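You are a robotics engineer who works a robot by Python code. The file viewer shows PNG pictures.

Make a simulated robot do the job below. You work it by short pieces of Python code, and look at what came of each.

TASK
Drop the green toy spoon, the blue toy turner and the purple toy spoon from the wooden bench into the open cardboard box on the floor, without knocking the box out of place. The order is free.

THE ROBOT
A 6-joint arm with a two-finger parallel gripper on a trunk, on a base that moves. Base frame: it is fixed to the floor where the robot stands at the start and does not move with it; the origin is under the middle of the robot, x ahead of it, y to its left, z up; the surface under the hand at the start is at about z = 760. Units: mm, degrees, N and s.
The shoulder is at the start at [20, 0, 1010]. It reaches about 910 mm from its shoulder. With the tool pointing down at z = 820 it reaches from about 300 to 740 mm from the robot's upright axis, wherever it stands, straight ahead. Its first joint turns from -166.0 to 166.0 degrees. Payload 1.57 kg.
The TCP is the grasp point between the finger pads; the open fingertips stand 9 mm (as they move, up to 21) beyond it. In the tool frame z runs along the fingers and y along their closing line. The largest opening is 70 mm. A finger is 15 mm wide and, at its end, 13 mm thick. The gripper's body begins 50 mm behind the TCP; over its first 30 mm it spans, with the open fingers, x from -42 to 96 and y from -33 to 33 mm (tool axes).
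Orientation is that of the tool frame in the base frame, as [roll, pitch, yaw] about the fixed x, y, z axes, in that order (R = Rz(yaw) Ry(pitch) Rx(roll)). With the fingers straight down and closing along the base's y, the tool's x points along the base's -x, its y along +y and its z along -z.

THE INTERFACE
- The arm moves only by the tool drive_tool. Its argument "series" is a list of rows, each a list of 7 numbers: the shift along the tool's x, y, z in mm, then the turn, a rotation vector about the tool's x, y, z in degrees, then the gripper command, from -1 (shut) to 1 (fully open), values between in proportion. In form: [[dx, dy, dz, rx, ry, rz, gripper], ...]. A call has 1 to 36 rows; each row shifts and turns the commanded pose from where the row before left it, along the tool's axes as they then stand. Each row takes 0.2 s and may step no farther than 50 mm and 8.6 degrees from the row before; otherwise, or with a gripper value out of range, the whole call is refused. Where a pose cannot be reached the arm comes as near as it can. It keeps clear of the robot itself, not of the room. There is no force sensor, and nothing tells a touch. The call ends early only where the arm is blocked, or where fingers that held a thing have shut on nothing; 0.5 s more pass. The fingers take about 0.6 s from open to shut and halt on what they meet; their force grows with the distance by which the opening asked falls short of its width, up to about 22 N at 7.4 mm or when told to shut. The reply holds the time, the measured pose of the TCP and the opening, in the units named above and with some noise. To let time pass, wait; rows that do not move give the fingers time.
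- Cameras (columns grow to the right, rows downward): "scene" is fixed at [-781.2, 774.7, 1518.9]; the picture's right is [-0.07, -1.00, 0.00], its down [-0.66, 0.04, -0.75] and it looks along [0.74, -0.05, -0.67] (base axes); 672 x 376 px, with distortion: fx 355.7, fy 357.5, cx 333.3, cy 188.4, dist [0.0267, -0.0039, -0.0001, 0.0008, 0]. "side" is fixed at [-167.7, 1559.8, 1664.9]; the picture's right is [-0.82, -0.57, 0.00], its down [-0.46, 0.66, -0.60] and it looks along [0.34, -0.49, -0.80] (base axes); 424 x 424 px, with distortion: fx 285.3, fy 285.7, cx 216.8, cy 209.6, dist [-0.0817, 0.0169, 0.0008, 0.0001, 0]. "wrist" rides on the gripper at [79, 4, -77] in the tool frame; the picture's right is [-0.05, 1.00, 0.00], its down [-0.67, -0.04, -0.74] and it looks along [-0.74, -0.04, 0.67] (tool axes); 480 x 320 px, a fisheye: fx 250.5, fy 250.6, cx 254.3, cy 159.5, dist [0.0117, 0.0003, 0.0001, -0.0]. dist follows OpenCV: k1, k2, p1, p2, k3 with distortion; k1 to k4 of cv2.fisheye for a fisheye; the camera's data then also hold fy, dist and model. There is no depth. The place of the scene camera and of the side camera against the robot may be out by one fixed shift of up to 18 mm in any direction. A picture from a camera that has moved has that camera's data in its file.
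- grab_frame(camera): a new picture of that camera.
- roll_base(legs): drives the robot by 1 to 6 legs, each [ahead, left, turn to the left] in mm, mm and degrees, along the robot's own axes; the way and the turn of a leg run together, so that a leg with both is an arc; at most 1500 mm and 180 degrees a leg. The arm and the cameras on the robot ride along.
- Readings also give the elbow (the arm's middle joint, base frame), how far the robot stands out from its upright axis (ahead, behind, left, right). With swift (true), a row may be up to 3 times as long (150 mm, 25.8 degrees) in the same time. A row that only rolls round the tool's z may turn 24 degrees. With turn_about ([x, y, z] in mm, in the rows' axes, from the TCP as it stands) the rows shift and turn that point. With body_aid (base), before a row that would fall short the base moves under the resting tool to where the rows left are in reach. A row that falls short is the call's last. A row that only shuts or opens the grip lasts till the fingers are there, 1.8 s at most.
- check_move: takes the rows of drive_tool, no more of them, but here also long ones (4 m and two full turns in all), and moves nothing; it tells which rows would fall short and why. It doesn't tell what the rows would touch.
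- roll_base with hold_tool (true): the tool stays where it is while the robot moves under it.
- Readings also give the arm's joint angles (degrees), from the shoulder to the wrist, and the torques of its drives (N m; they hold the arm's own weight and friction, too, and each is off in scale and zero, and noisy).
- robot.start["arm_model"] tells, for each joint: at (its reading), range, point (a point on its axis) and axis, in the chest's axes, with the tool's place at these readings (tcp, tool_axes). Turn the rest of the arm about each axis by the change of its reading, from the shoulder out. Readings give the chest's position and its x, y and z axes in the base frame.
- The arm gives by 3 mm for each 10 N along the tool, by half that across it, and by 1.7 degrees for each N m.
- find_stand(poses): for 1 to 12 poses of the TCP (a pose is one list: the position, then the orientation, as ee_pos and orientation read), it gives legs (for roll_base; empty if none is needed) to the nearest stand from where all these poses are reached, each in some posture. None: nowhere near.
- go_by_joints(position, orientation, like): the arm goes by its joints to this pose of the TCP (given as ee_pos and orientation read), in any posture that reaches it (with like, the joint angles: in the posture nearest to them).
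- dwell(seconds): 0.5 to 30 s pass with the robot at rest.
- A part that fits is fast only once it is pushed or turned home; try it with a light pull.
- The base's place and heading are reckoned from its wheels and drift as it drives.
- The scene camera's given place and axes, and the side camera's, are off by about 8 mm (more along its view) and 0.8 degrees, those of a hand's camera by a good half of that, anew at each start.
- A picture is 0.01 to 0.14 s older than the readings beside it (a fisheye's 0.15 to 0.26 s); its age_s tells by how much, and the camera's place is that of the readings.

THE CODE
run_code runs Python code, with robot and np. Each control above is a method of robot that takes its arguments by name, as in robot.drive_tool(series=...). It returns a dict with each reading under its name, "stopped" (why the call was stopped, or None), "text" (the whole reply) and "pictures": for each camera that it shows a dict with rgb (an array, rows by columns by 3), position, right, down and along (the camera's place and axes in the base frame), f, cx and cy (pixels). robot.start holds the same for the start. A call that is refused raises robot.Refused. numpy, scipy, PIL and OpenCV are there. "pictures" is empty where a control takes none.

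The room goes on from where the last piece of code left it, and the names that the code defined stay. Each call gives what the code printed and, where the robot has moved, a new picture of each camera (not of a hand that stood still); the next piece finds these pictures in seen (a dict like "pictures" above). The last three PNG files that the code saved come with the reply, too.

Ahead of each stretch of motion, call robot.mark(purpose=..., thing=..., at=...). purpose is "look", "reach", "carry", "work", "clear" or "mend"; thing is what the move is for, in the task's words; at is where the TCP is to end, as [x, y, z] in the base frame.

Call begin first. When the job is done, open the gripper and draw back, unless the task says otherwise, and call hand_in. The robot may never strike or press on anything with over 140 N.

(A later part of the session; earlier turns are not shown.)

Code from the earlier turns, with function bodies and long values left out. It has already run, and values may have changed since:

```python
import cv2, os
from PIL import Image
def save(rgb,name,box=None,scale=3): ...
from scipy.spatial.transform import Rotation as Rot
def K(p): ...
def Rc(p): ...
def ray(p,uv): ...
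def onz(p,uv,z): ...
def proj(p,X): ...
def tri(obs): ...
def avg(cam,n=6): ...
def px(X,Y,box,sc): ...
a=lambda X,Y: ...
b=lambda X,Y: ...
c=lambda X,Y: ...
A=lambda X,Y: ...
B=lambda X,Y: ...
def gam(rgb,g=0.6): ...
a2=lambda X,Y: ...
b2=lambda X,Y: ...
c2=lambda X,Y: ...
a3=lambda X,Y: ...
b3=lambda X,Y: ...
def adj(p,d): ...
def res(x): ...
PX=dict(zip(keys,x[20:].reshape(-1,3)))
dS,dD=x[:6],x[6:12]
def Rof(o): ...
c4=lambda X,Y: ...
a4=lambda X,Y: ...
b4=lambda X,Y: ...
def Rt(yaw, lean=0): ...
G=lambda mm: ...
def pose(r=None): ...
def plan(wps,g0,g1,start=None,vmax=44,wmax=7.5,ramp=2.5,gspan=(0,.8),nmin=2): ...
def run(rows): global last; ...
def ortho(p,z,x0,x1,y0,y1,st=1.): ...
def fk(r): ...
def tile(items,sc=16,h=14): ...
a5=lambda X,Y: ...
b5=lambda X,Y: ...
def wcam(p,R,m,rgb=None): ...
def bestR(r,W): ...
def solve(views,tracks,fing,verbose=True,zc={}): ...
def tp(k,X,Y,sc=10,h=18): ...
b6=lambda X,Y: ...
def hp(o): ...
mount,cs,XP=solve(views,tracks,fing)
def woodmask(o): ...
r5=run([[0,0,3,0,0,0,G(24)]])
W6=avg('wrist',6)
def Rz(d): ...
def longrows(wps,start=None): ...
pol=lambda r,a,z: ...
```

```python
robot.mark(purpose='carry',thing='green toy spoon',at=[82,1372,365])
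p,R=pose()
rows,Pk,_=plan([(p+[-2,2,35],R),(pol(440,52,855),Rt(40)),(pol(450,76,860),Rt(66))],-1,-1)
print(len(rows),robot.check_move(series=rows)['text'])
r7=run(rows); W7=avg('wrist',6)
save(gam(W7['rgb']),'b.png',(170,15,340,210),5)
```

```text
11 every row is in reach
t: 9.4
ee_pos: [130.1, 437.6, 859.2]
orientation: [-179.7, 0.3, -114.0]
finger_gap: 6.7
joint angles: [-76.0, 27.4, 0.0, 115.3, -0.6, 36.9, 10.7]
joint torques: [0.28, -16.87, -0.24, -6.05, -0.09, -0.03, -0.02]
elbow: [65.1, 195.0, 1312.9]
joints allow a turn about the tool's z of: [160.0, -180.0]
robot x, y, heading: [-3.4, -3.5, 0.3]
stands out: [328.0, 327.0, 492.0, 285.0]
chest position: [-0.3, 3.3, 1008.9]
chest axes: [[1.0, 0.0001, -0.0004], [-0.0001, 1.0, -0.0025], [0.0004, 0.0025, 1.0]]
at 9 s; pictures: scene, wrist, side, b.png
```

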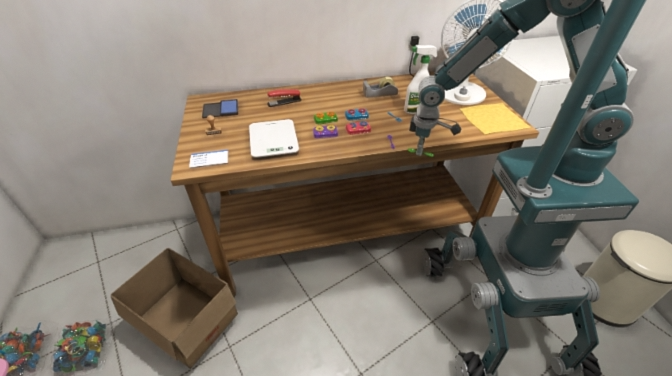

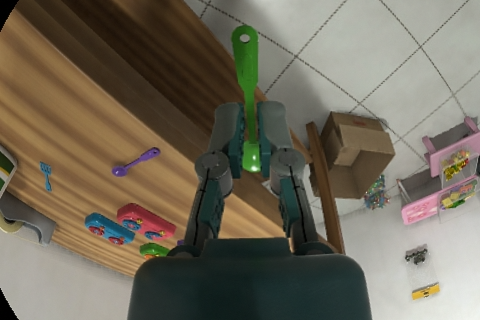

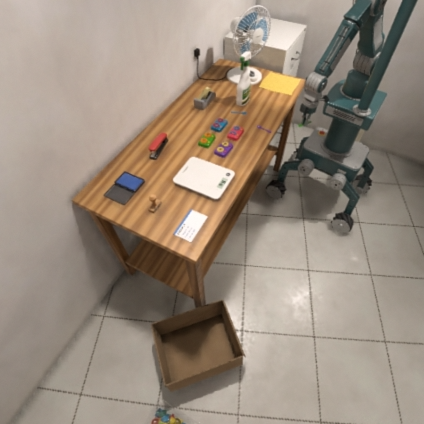

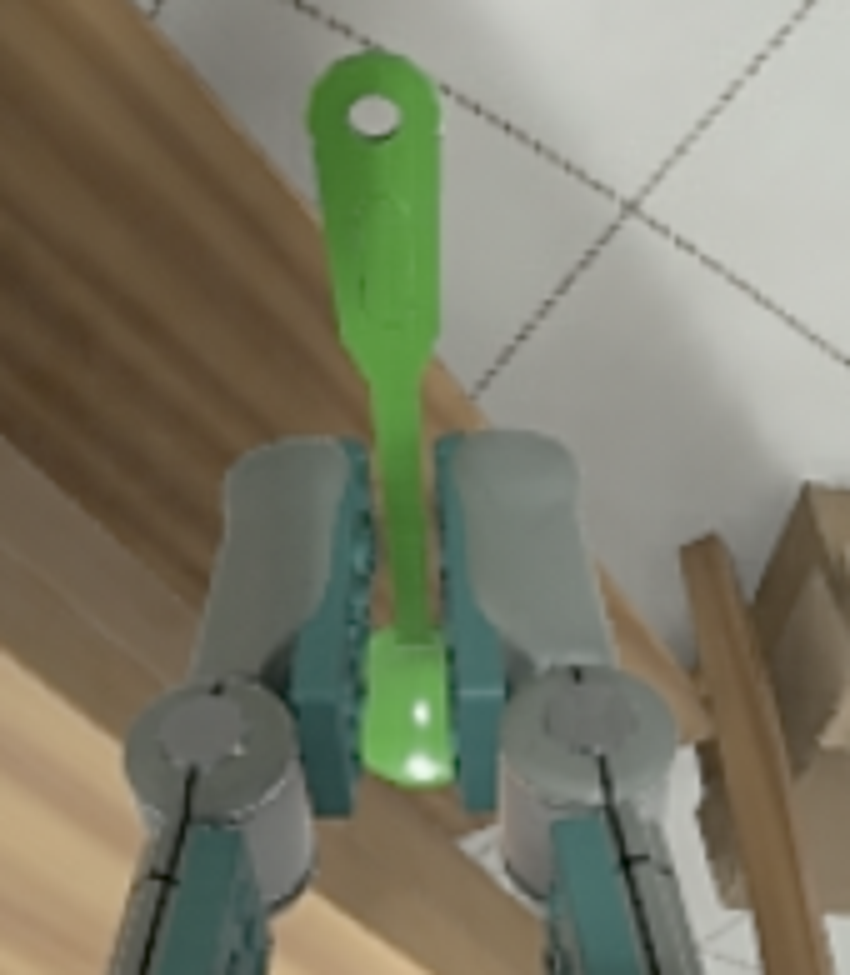

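```python
c7=wcam(np.array(r7['ee_pos']),bestR(r7,W7),mount,W7['rgb'])
BX=np.array([PX['box%d'%i] for i in (1,2,3,4)])-[0,9,0]
def over(p,Xs,name,sc=3,box=None):
    im=np.array(Image.fromarray(gam(p['rgb'],.8).astype(np.uint8)).resize((p['rgb'].shape[1]*sc,p['rgb'].shape[0]*sc),Image.BICUBIC))
    for u,v in proj(p,Xs): cv2.drawMarker(im,(int((u+.5)*sc),int((v+.5)*sc)),(255,0,0),cv2.MARKER_CROSS,14,1)
    if box: im=im[box[1]*sc:box[3]*sc,box[0]*sc:box[2]*sc]
    Image.fromarray(im).save(name)
over(c7,np.vstack([BX,BX*[1,1,0],[[86,1055,78],[241,1039,78],[-410,1107,78],[-254,1091,78]],XP['pbowl'],XP['bhead'],XP['bhole']]),'a.png')
print(BX.mean(0))
```

```text
[  87.4 1388.6  239.8]
at 9 s; pictures: a.png
```

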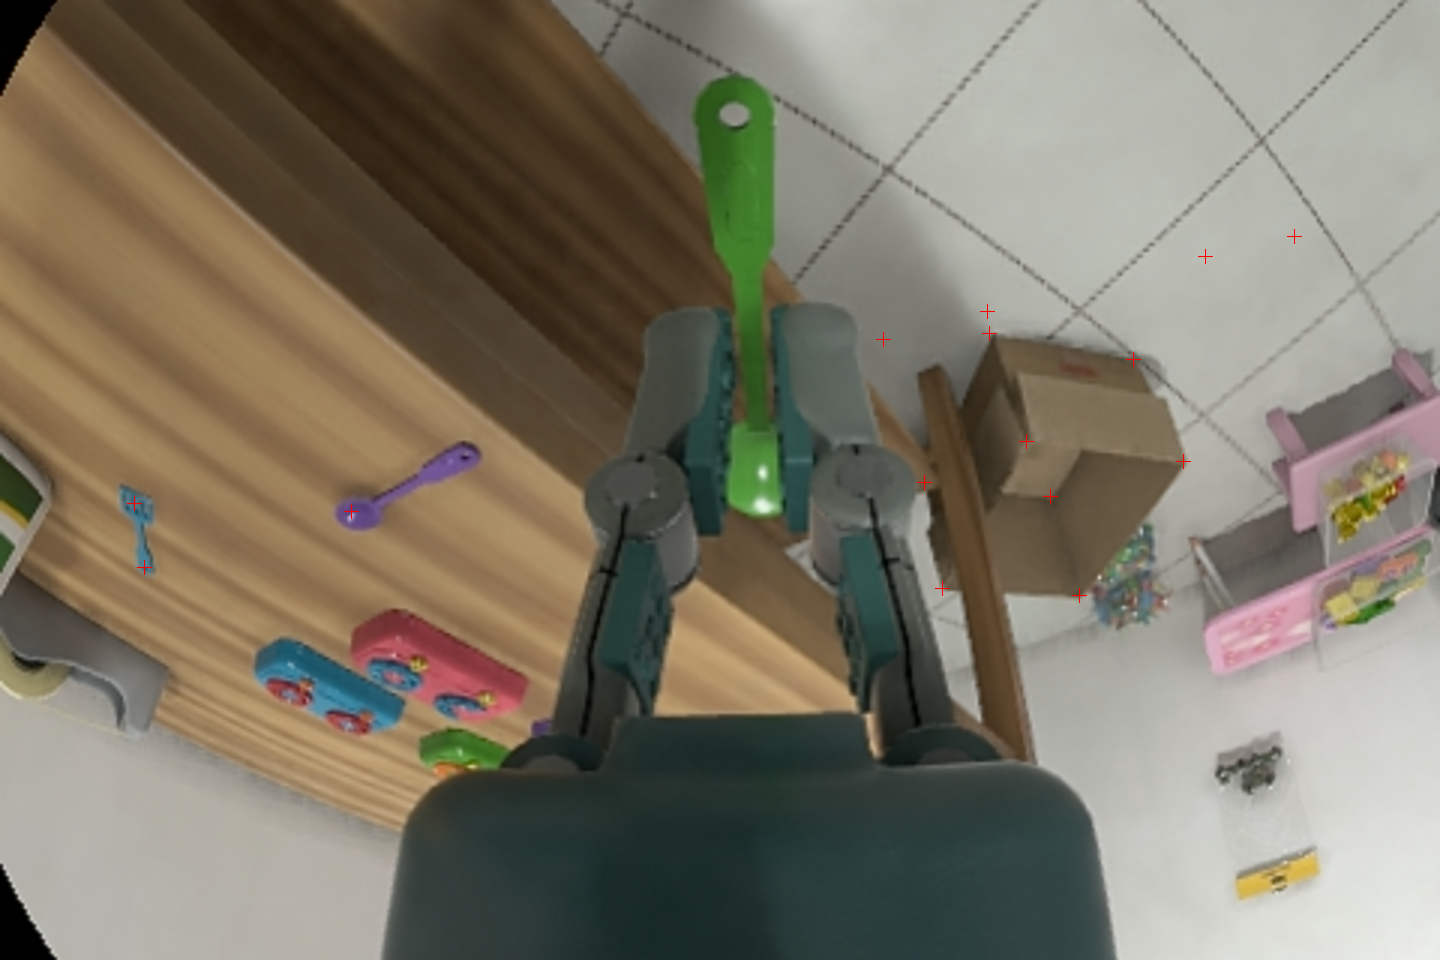

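```python
last=r8=robot.roll_base(legs=[[-149,787,-6]]); print(r8['text'])
W8=avg('wrist',6); S8=avg('scene',6); D8=avg('side',6)
c8=wcam(np.array(r8['ee_pos']),Rof(r8['orientation']),mount,W8['rgb'])
over(c8,np.vstack([BX,BX*[1,1,0],PX['FL']-[0,9,0]]),'a.png')
over(adj(D8,dD-[0,9,0,0,0,0]),np.vstack([BX,np.array(r8['ee_pos'])-[0,0,21]]),'b.png')
over(adj(S8,dS-[0,9,0,0,0,0]),np.vstack([BX,np.array(r8['ee_pos'])-[0,0,21]]),'c.png',2)
```

```text
t: 13.8
ee_pos: [73.5, 1217.6, 858.8]
orientation: [-179.7, 0.3, -120.1]
finger_gap: 6.7
joint angles: [-76.0, 27.1, 0.0, 115.7, -0.6, 36.7, 10.6]
joint torques: [-0.59, -16.58, -0.36, -6.35, -0.2, 0.07, 0.02]
elbow: [-13.7, 981.9, 1316.7]
robot x, y, heading: [-103.8, 800.3, -6.2]
stands out: [350.0, 337.0, 490.0, 314.0]
chest position: [-100.2, 800.5, 1009.7]
chest axes: [[0.9947, -0.1032, -0.0004], [0.1032, 0.9947, -0.0028], [0.0007, 0.0028, 1.0]]
at 14 s; pictures: scene, wrist, side, a.png, b.png, c.png
```

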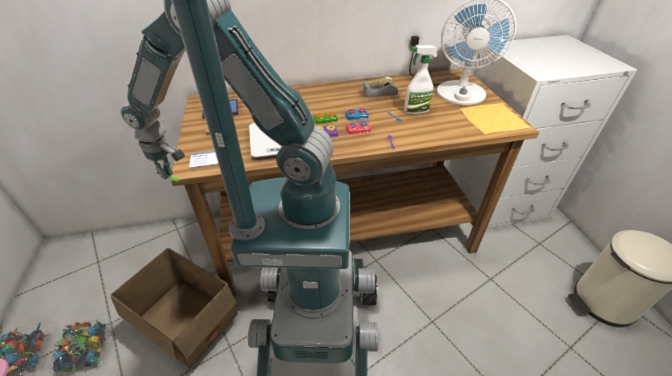

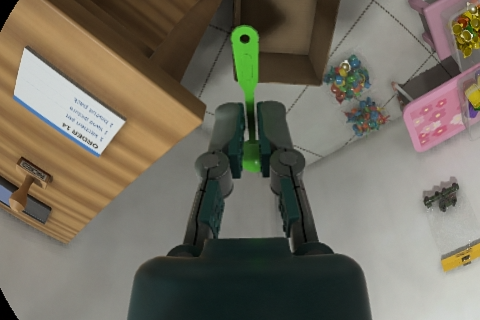

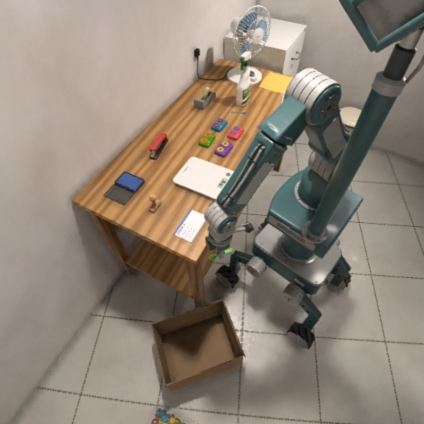

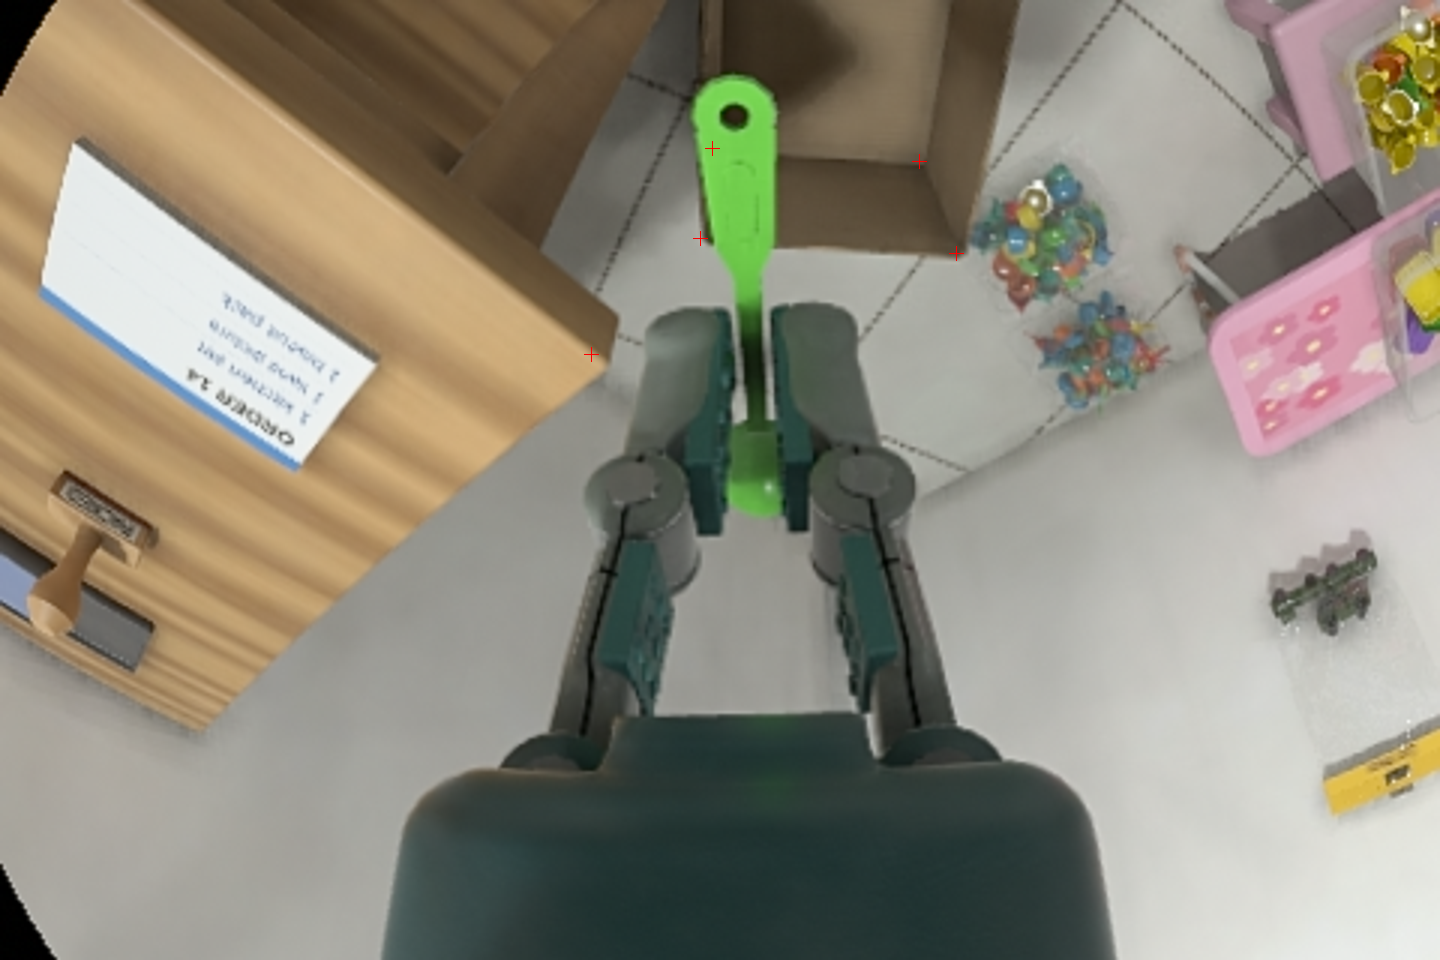

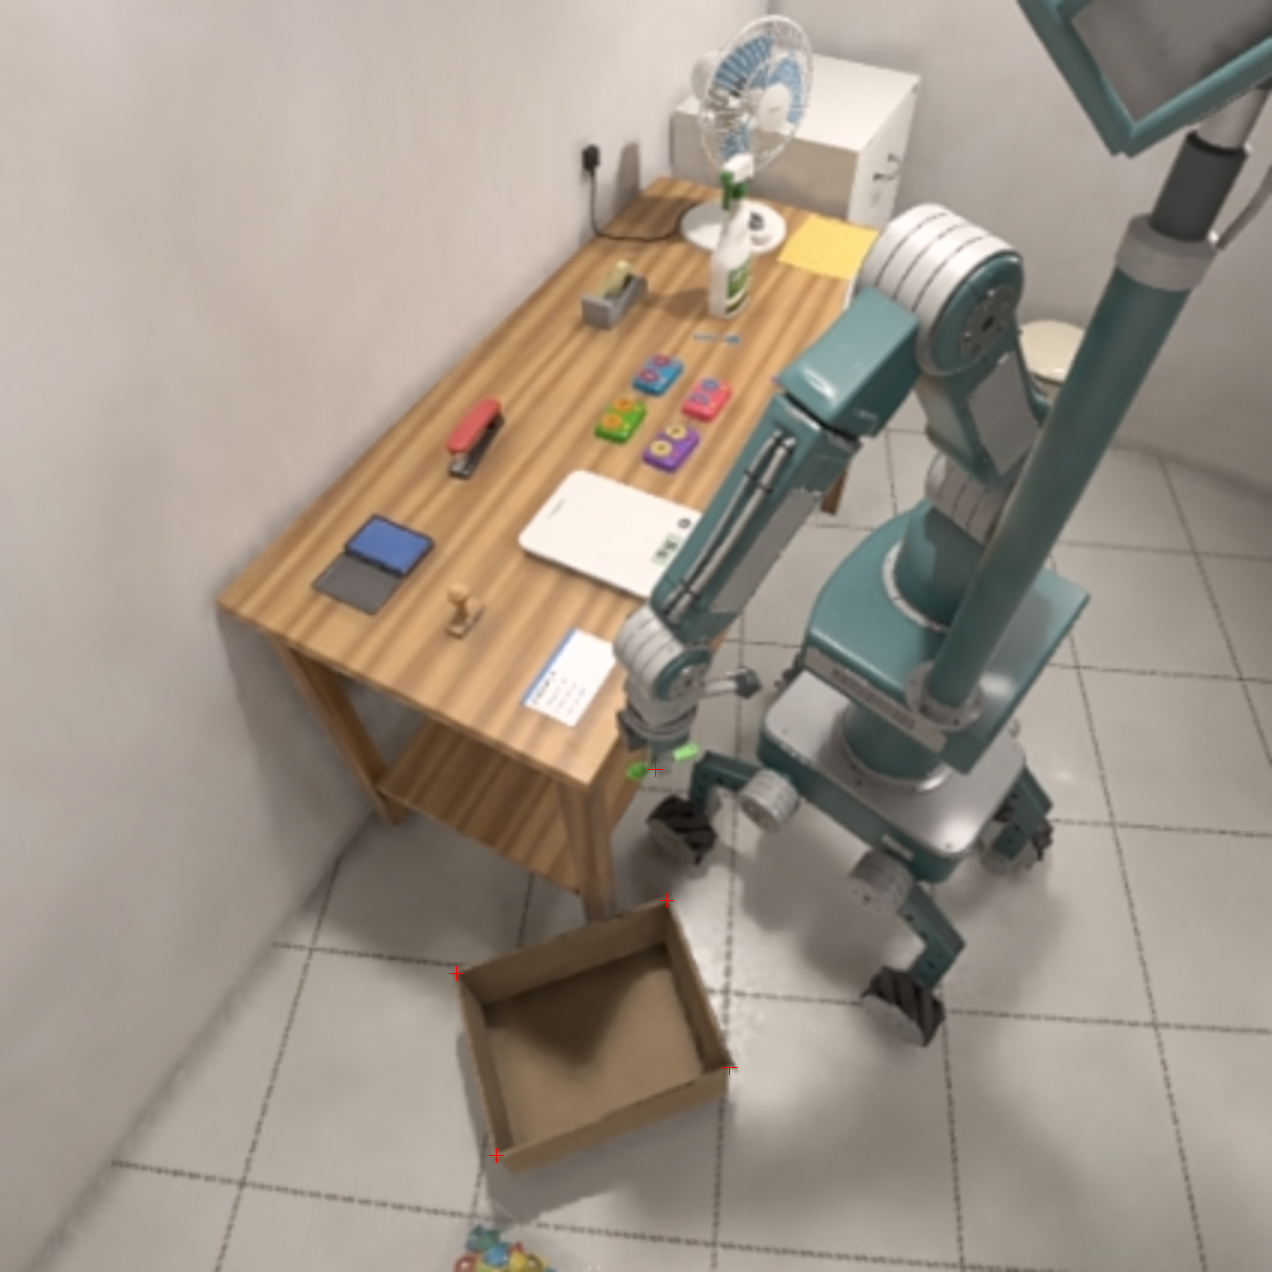

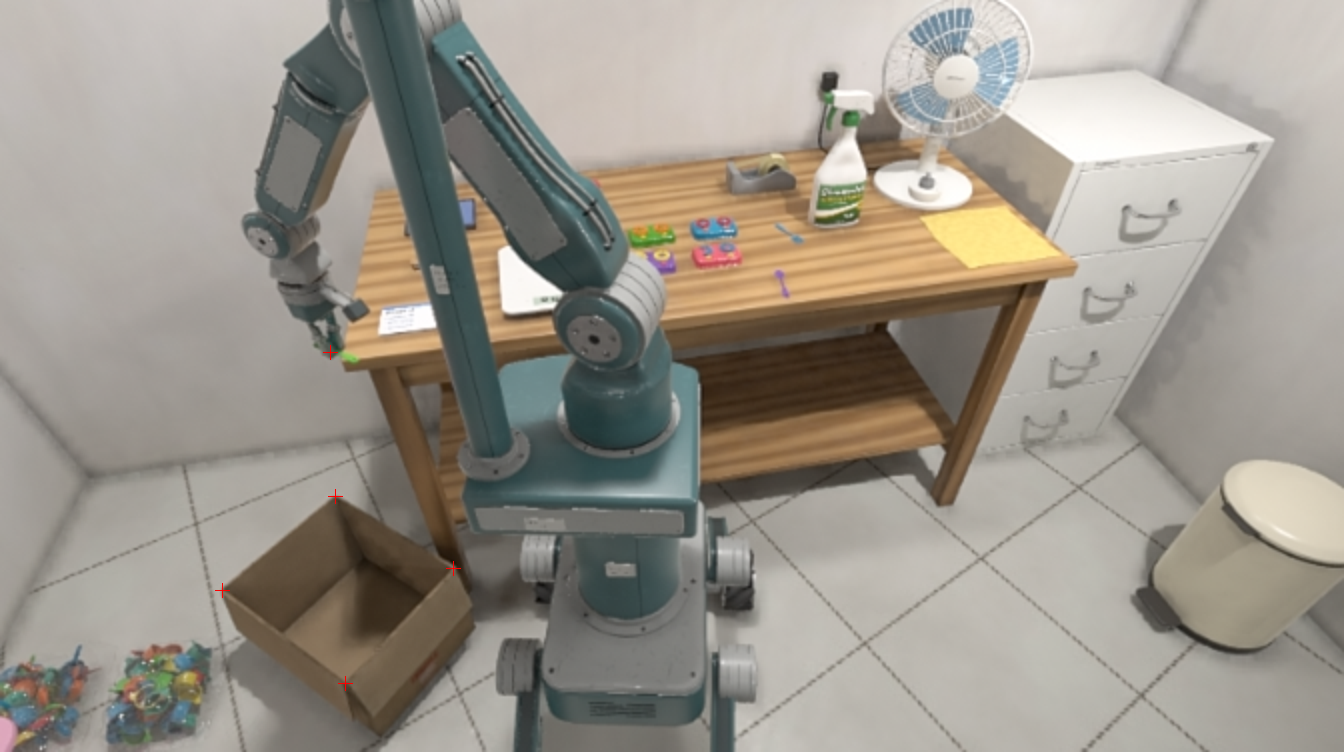

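```python
print('corner',onz(c8,B(607,362),760),'box',onz(c8,[B(965,257),B(705,242)],240))
J1=fk(r8)[2][1]; print(J1)
pw=lambda r,a,z:np.array([J1[0]+r*np.cos(np.radians(a)),J1[1]+r*np.sin(np.radians(a)),z])
down=[(pw(515,77,800),Rt(77,5)),(pw(585,77,560),Rt(77,18)),(pw(600,77,365),Rt(77,27))]
rows,Pk,_=plan(down,-1,-1)
ck=robot.check_move(series=rows)['text']; print(len(rows),ck,Pk[-1])
if ck.startswith('every'):
    robot.mark(purpose='carry',thing='green toy spoon',at=[float(v) for v in Pk[-1].round()])
    r9=run(rows); W9=avg('wrist',4)
    c9=wcam(np.array(r9['ee_pos']),Rof(r9['orientation']),mount,W9['rgb'])
    p,R=pose(); tip=p+R[:,2]*19
    over(c9,np.vstack([BX,tip*[1,1,0],[tip[0],tip[1],240]]),'a.png',2)
```

```text
corner [[ 147.9 1249.2  760. ]] box [[  76.2 1625.2  240. ]
 [ 303.2 1461.7  240. ]]
[ -81.   797.5 1010.8]
15 every row is in reach [  54.  1382.1  365. ]
t: 17.3
ee_pos: [54.4, 1382.2, 366.0]
orientation: [-179.8, 27.1, -102.7]
finger_gap: 6.7
joint angles: [-83.0, 110.9, 0.0, 43.6, 1.9, -1.9, -2.1]
joint torques: [0.2, -24.03, -0.36, -5.22, -0.08, -0.7, -0.01]
elbow: [-8.9, 1110.3, 843.7]
joints allow a turn about the tool's z of: [240.0, -220.0]
robot x, y, heading: [-99.5, 791.9, -5.9]
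stands out: [350.0, 337.0, 616.0, 314.0]
chest position: [-99.7, 800.7, 1008.7]
chest axes: [[0.9947, -0.1032, -0.0003], [0.1032, 0.9947, -0.0032], [0.0006, 0.0032, 1.0]]
at 17 s; pictures: scene, wrist, side, a.png
```

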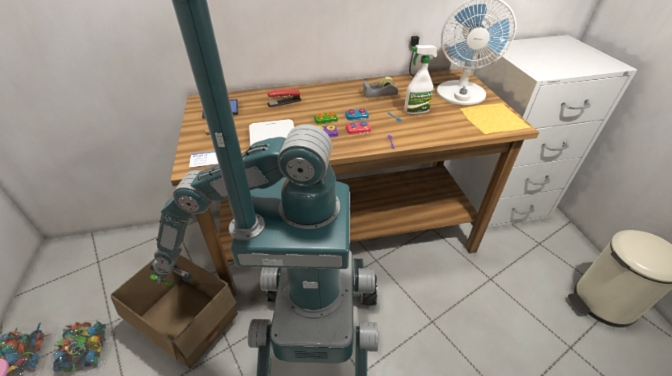

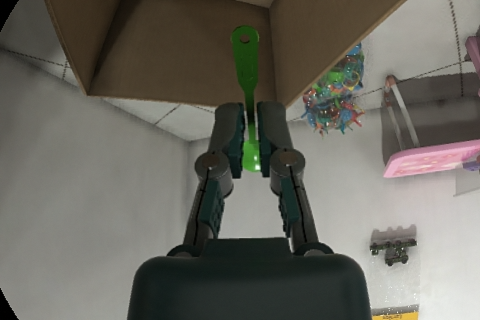

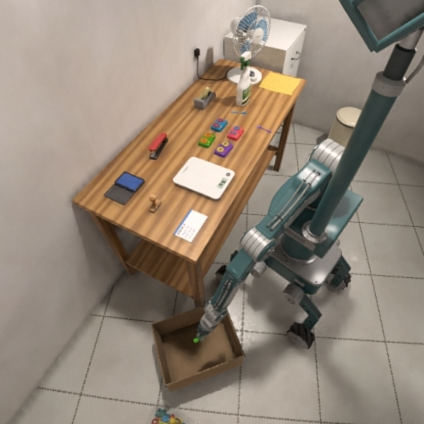

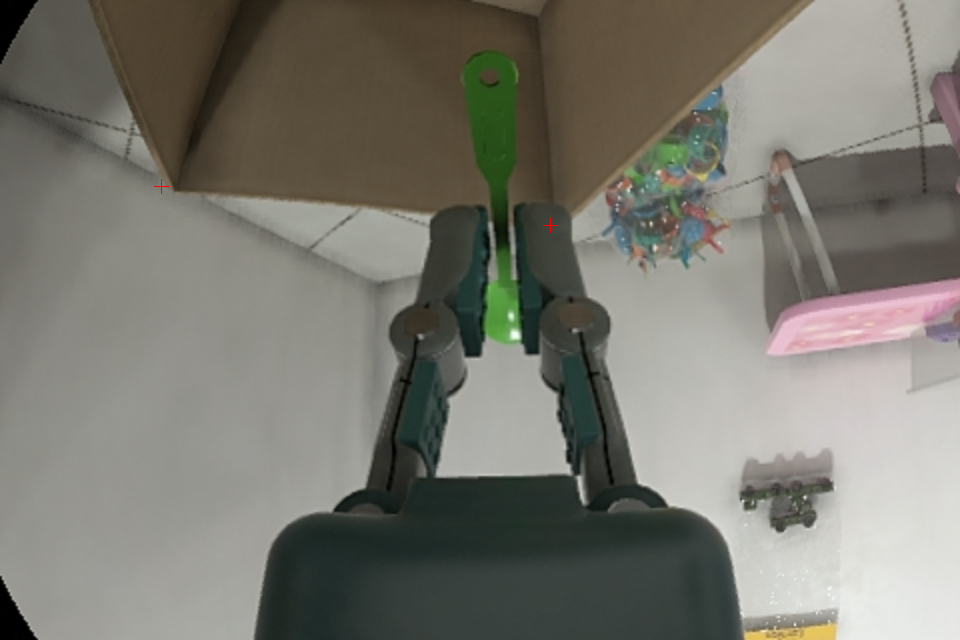

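```python
robot.mark(purpose='clear',thing='green toy spoon',at=[54,1382,365])
r10=run([[0,0,0,0,0,0,G(32)]])
D10=avg('side',6); S10=avg('scene',6)
save(gam(D10['rgb'],.8),'a.png',(135,275,260,400),7)
save(gam(S10['rgb'],.8),'b.png',(90,230,260,376),6)
```

```text
t: 17.8
ee_pos: [54.3, 1381.9, 366.2]
orientation: [-179.8, 27.0, -102.7]
finger_gap: 32.0
joint angles: [-83.0, 110.9, 0.0, 43.7, 2.0, -1.9, -2.1]
joint torques: [0.05, -23.38, -0.13, -5.42, -0.09, -0.52, -0.01]
elbow: [-9.9, 1112.9, 846.2]
joints allow a turn about the tool's z of: [240.0, -220.0]
robot x, y, heading: [-99.5, 791.9, -5.9]
stands out: [350.0, 337.0, 616.0, 314.0]
chest position: [-99.7, 800.6, 1008.7]
chest axes: [[0.9947, -0.1032, -0.0003], [0.1032, 0.9947, -0.0032], [0.0006, 0.0031, 1.0]]
at 18 s; pictures: scene, wrist, side, a.png, b.png
```

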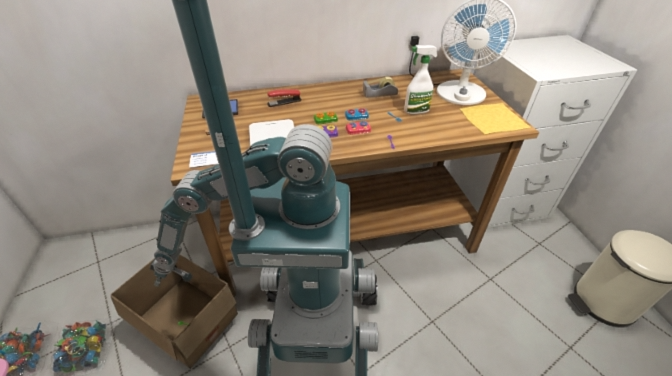

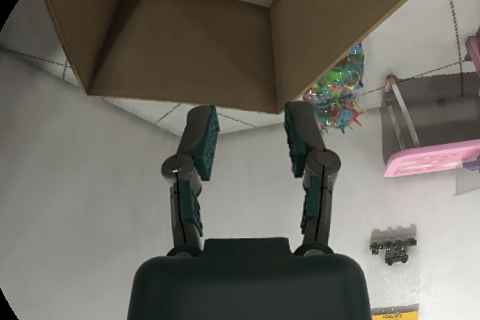

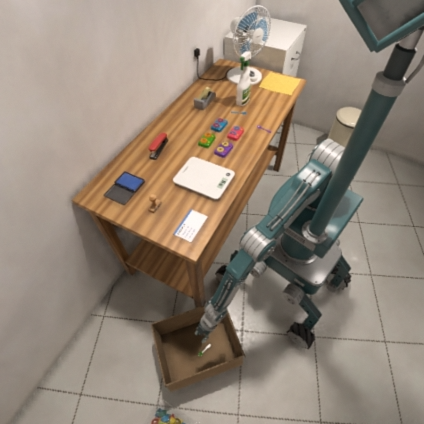

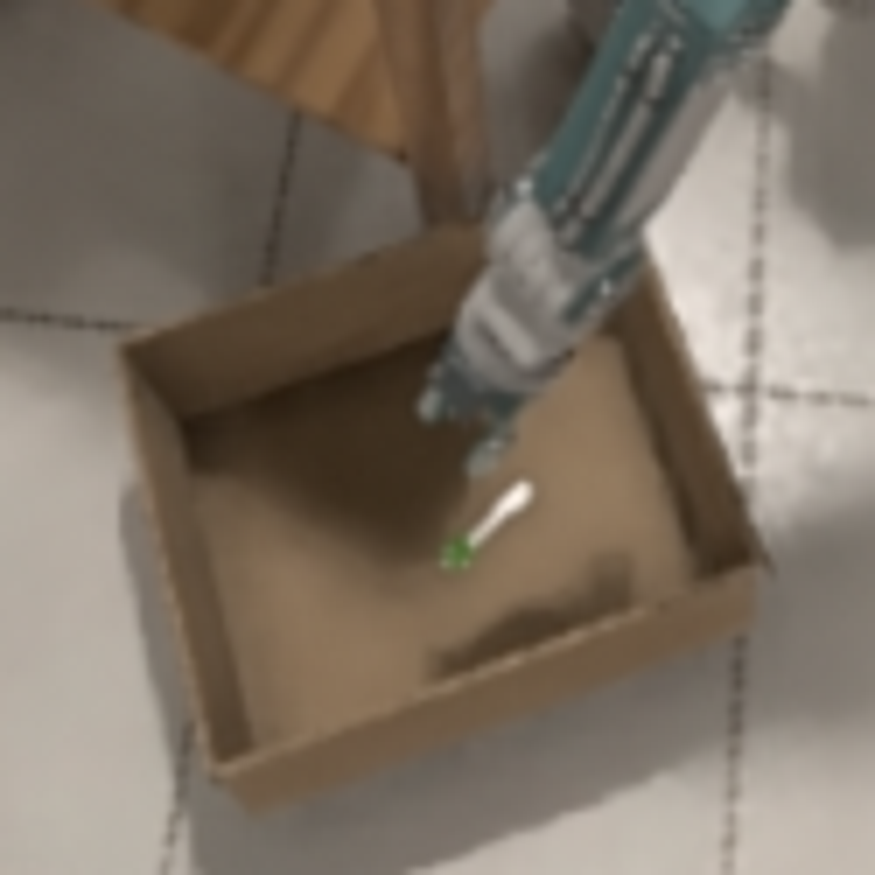

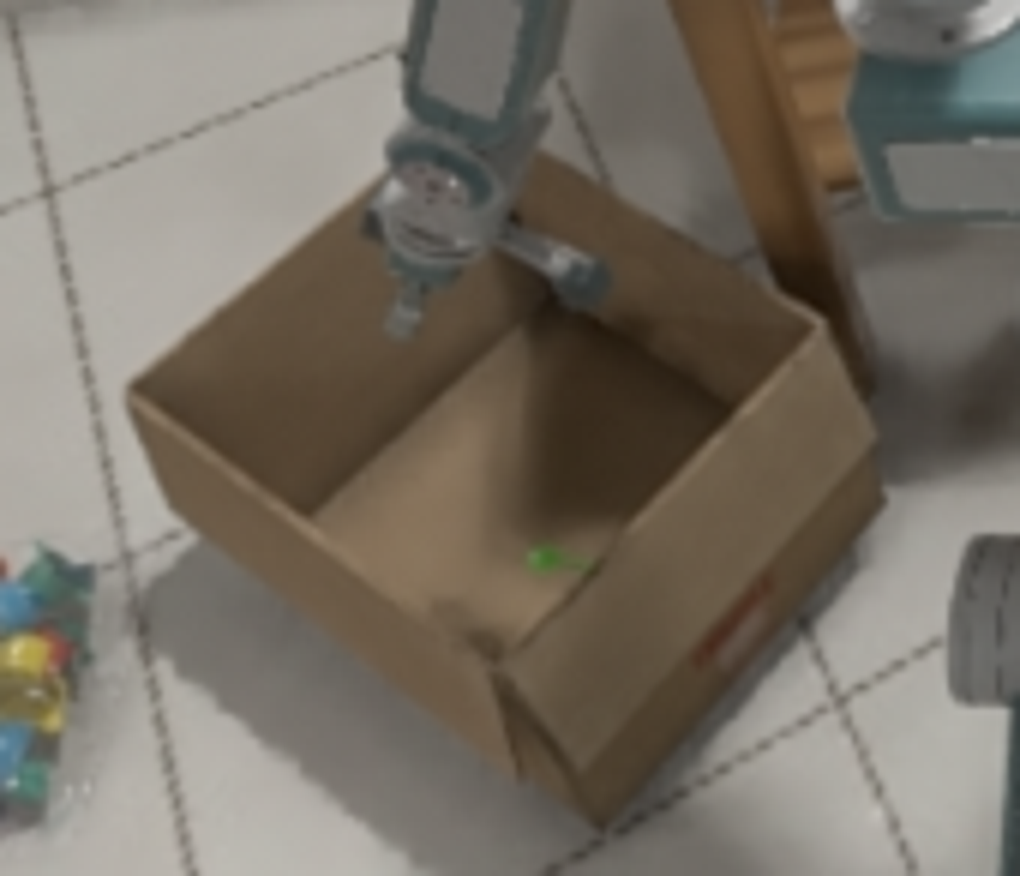

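```python
print(onz(c7,[B(359,513),B(466,455)],761))
wps=[(pw(585,77,560),Rt(77,18)),(pw(515,76.5,810),Rt(75,5)),(pw(465,55,865),Rt(62)),(pw(440,20,865),Rt(40)),(pw(450,-15,855),Rt(17)),(np.array([303,490,815.]),Rt(3))]
rows,Pk,_=plan(wps,G(32),G(26),gspan=(.6,.62))
ck=robot.check_move(series=rows)['text']; print(len(rows),ck)
if ck.startswith('every'):
    robot.mark(purpose='reach',thing='purple toy spoon',at=[304,490,781])
    r11=run(rows); W11=avg('wrist',8)
    save(gam(W11['rgb'],.8),'a.png',(170,0,340,170),7)
    save(gam(W11['rgb'],.8),'b.png',None,3)
```

```text
[[336.5 488.2 761. ]
 [269.2 485.7 761. ]]
34 every row is in reach
t: 25.9
ee_pos: [300.3, 489.7, 812.6]
orientation: [179.7, -0.2, -177.1]
finger_gap: 26.0
joint angles: [32.8, 37.3, 0.0, 107.2, 0.1, 35.7, -41.7]
joint torques: [-0.23, -20.13, -0.18, -5.89, -0.16, 0.03, 0.01]
elbow: [114.9, 639.2, 1275.2]
joints allow a turn about the tool's z of: [210.0, -130.0]
robot x, y, heading: [-99.5, 791.9, -5.9]
stands out: [492.0, 338.0, 313.0, 323.0]
chest position: [-99.9, 797.0, 1008.5]
chest axes: [[0.9947, -0.1032, -0.0012], [0.1032, 0.9947, 0.0004], [0.0012, -0.0006, 1.0]]
at 26 s; pictures: scene, wrist, side, a.png, b.png
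```

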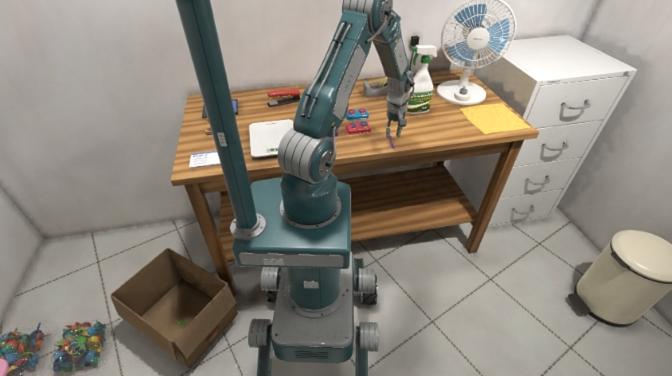

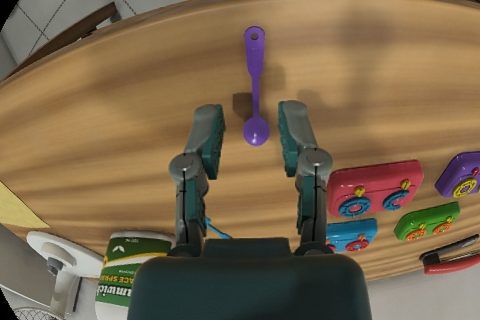

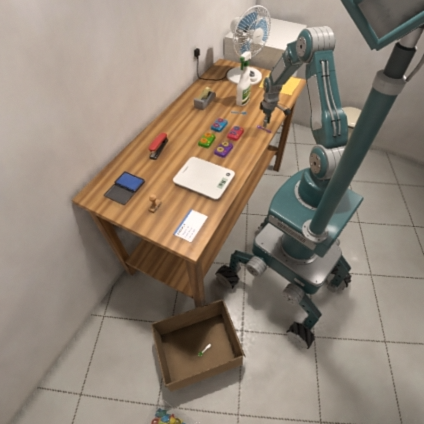

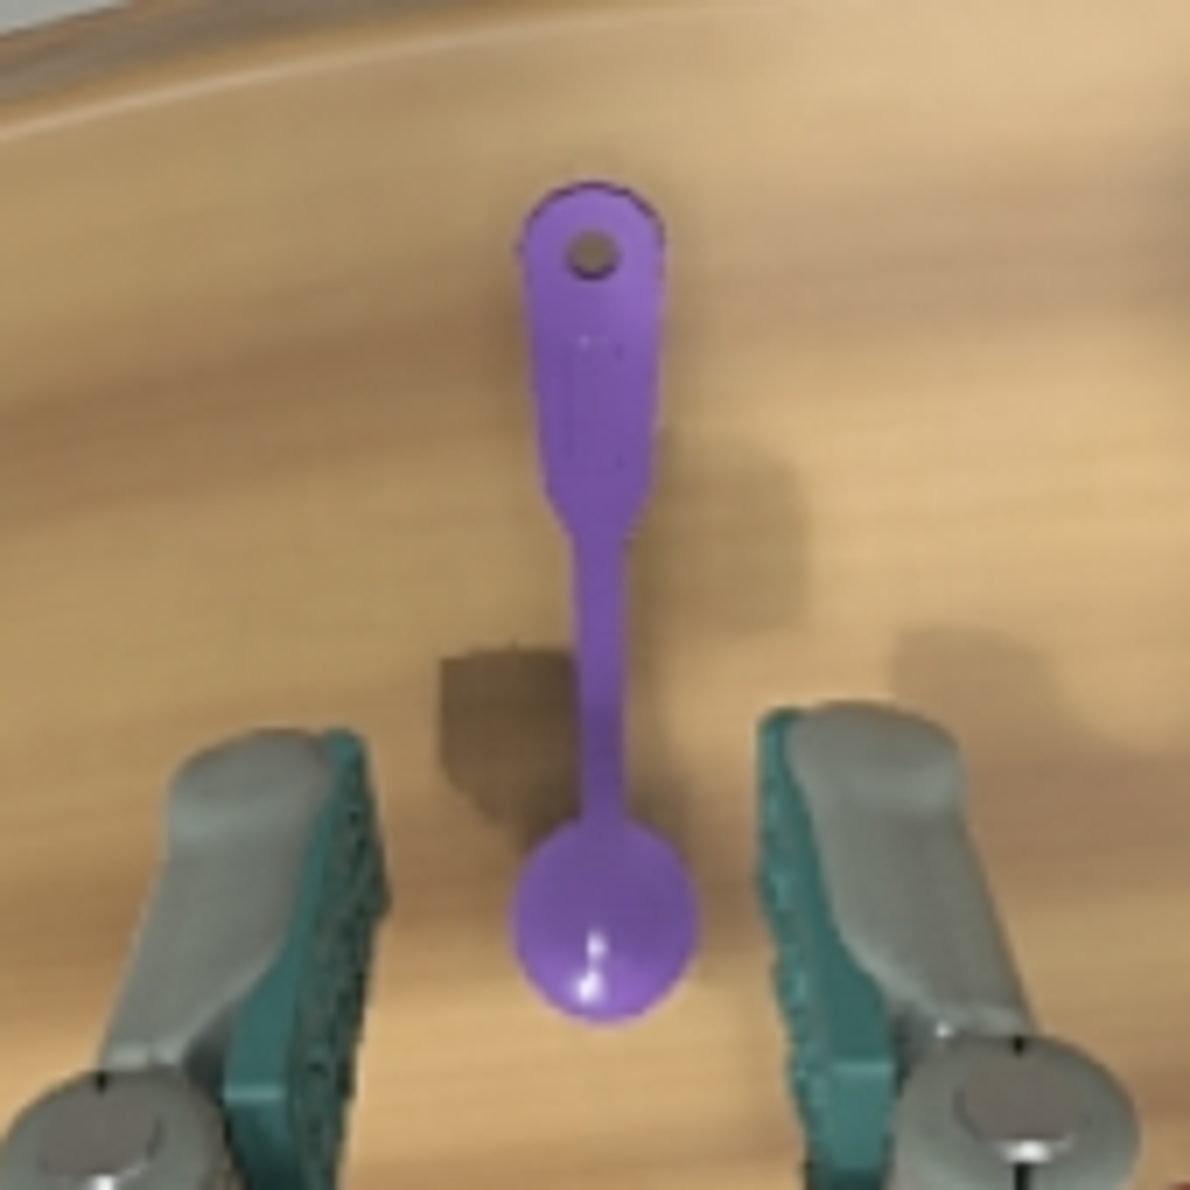

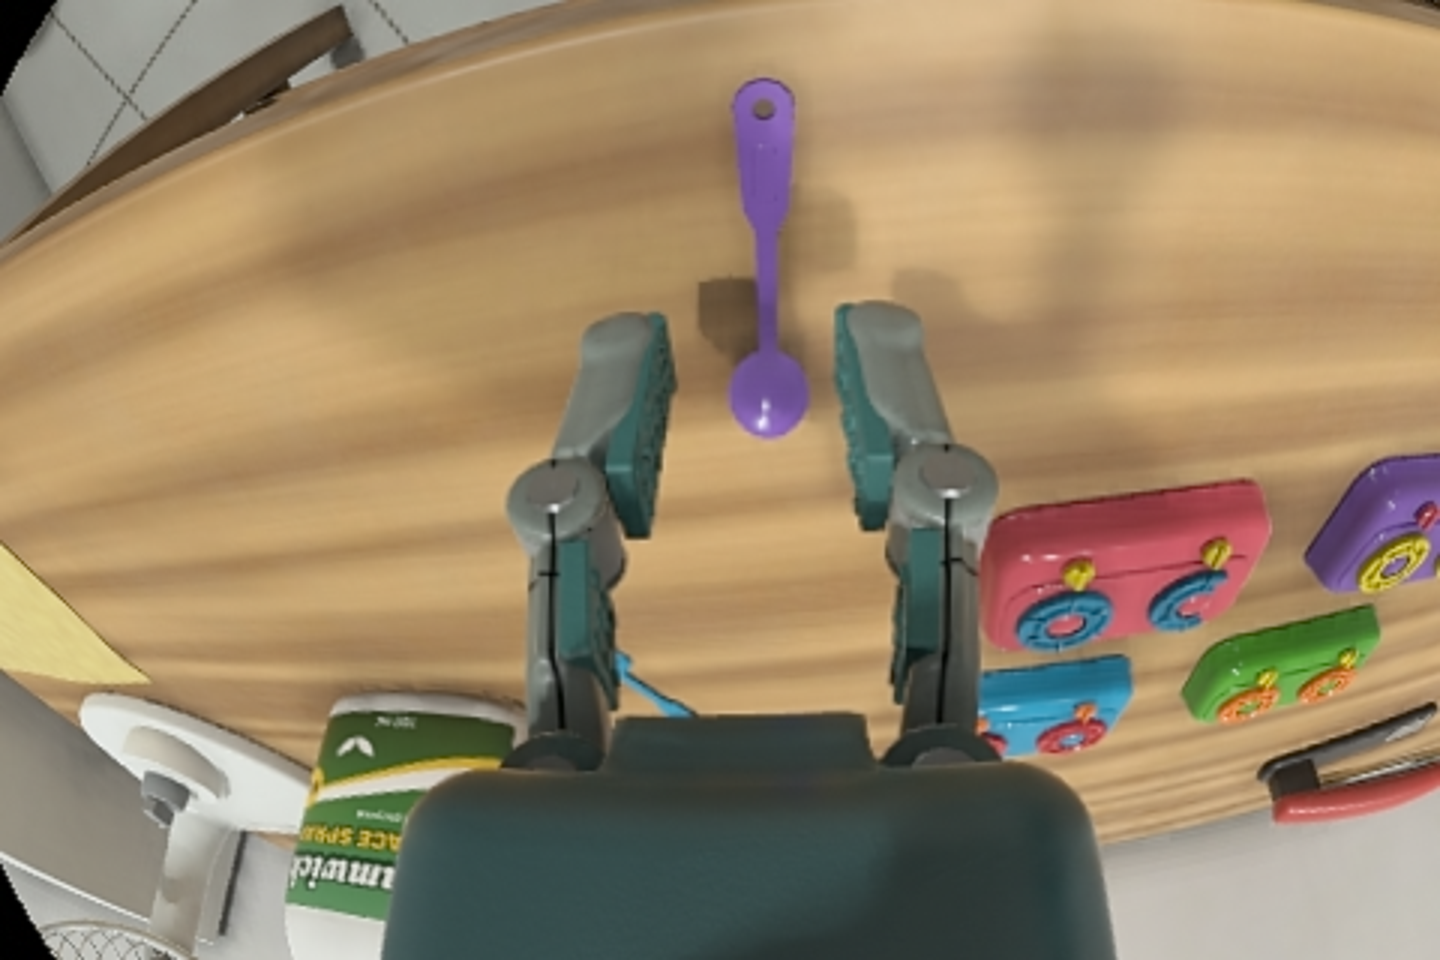

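```python
c11=wcam(np.array(r11['ee_pos']),Rof(r11['orientation']),mount,W11['rgb'])
a7=lambda X,Y:px(X,Y,(170,0),7)
h=onz(c11,a7(593,255),758)[0]; n0=onz(c11,a7(599,540),759)[0]; n1=onz(c11,a7(602,818),760.5)[0]; bw=onz(c11,a7(604,918),760.5)[0]
yaw=np.degrees(np.arctan2(*(bw-h)[1::-1])); g=(n0+n1)/2
print(h,n0,n1,bw,yaw,g)
print('green ref',onz(cs[3],b6(560,420),759),onz(cs[3],b6(582,755),760.5))
print('cloth',onz(c11,B(151,683),757.3),XP['cloth'],'turner neck',onz(c11,B(628,676),759))
rows,_,_=plan([(np.array([g[0]-.5,g[1],780.0]),Rt(yaw))],G(26),G(26),vmax=16)
r12=run(rows); W12=avg('wrist',6)
save(gam(W12['rgb'],.8),'b.png',(170,15,340,210),5)
```

```text
[273.4 492.  758. ] [297.9 492.5 759. ] [325.9 492.7 760.5] [338.  493.  760.5] 0.819710663738279 [311.9 492.6 759.8]
green ref [[369.5 248.1 759. ]] [[395.7 257.7 760.5]]
cloth [[531.1 155.6 757.3]] [525.6 155.1 757.3] turner neck [[476.  441.2 759. ]]
t: 27.2
ee_pos: [311.0, 493.4, 781.3]
orientation: [-179.9, 0.1, -178.9]
finger_gap: 26.0
joint angles: [31.7, 41.8, 0.0, 105.8, -0.2, 32.3, -38.6]
joint torques: [-0.18, -20.79, -0.3, -5.44, -0.06, 0.0, 0.01]
elbow: [135.2, 631.0, 1254.5]
joints allow a turn about the tool's z of: [210.0, -130.0]
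robot x, y, heading: [-99.5, 791.9, -5.9]
stands out: [501.0, 338.0, 313.0, 317.0]
chest position: [-99.9, 796.9, 1008.5]
chest axes: [[0.9947, -0.1032, -0.0013], [0.1032, 0.9947, 0.0004], [0.0013, -0.0006, 1.0]]
at 27 s; pictures: scene, wrist, side, b.png
```

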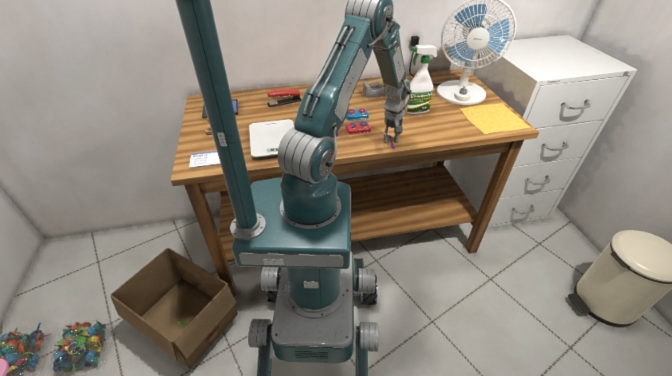

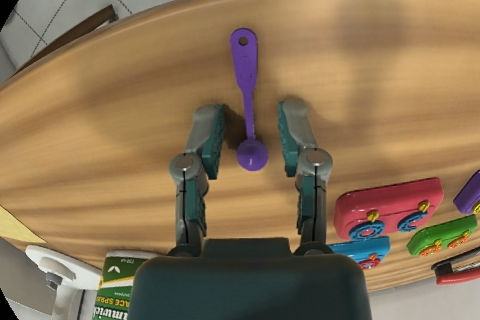

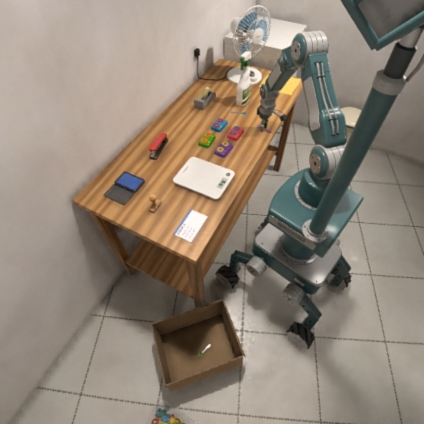

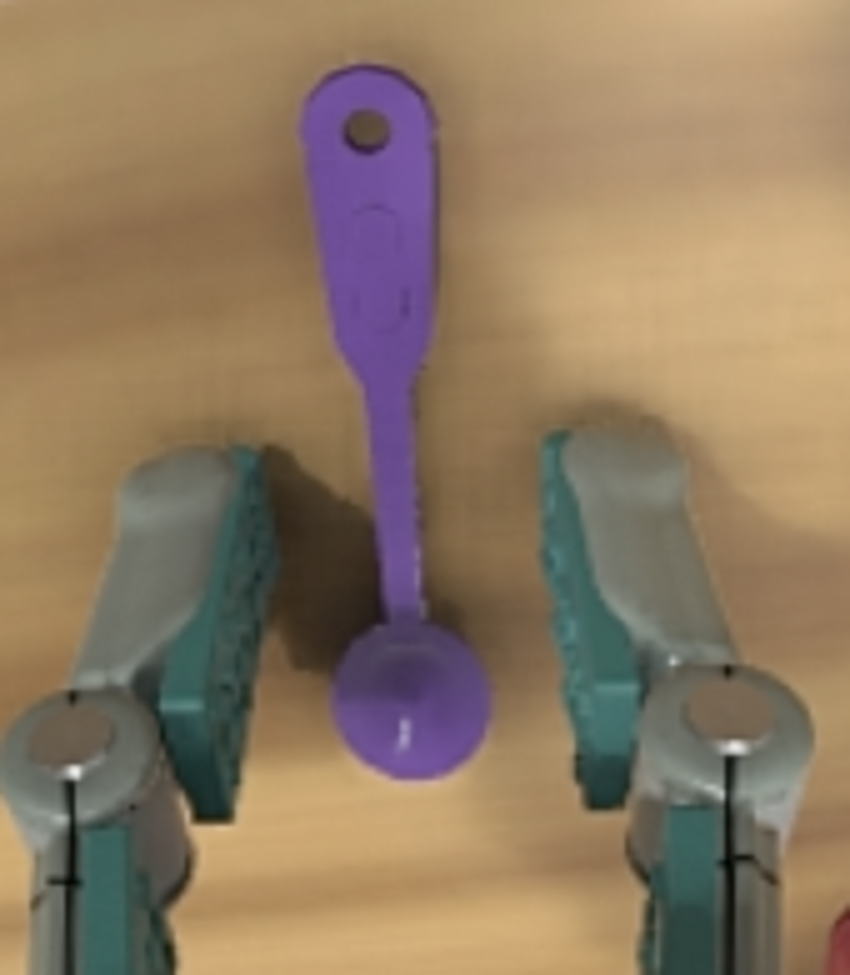

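```python
r13=run([[0,0,.7,0,0,0,-1],[0,0,0,0,0,0,-1]]); W13=avg('wrist',4)
save(gam(W13['rgb'],.8),'b.png',(170,15,340,210),5)
```

```text
t: 28.2
ee_pos: [311.0, 493.2, 781.4]
orientation: [-179.9, -0.1, -179.6]
finger_gap: 7.3
joint angles: [31.8, 41.8, 0.0, 105.6, -0.2, 32.5, -38.1]
joint torques: [0.16, -18.56, -0.25, -4.79, -0.15, -0.16, -0.02]
elbow: [135.2, 631.0, 1254.5]
joints allow a turn about the tool's z of: [210.0, -130.0]
robot x, y, heading: [-99.5, 791.9, -5.9]
stands out: [501.0, 338.0, 313.0, 318.0]
chest position: [-100.0, 797.2, 1008.5]
chest axes: [[0.9947, -0.1032, -0.0011], [0.1032, 0.9947, 0.0002], [0.0011, -0.0003, 1.0]]
at 28 s; pictures: scene, wrist, side, b.png
```

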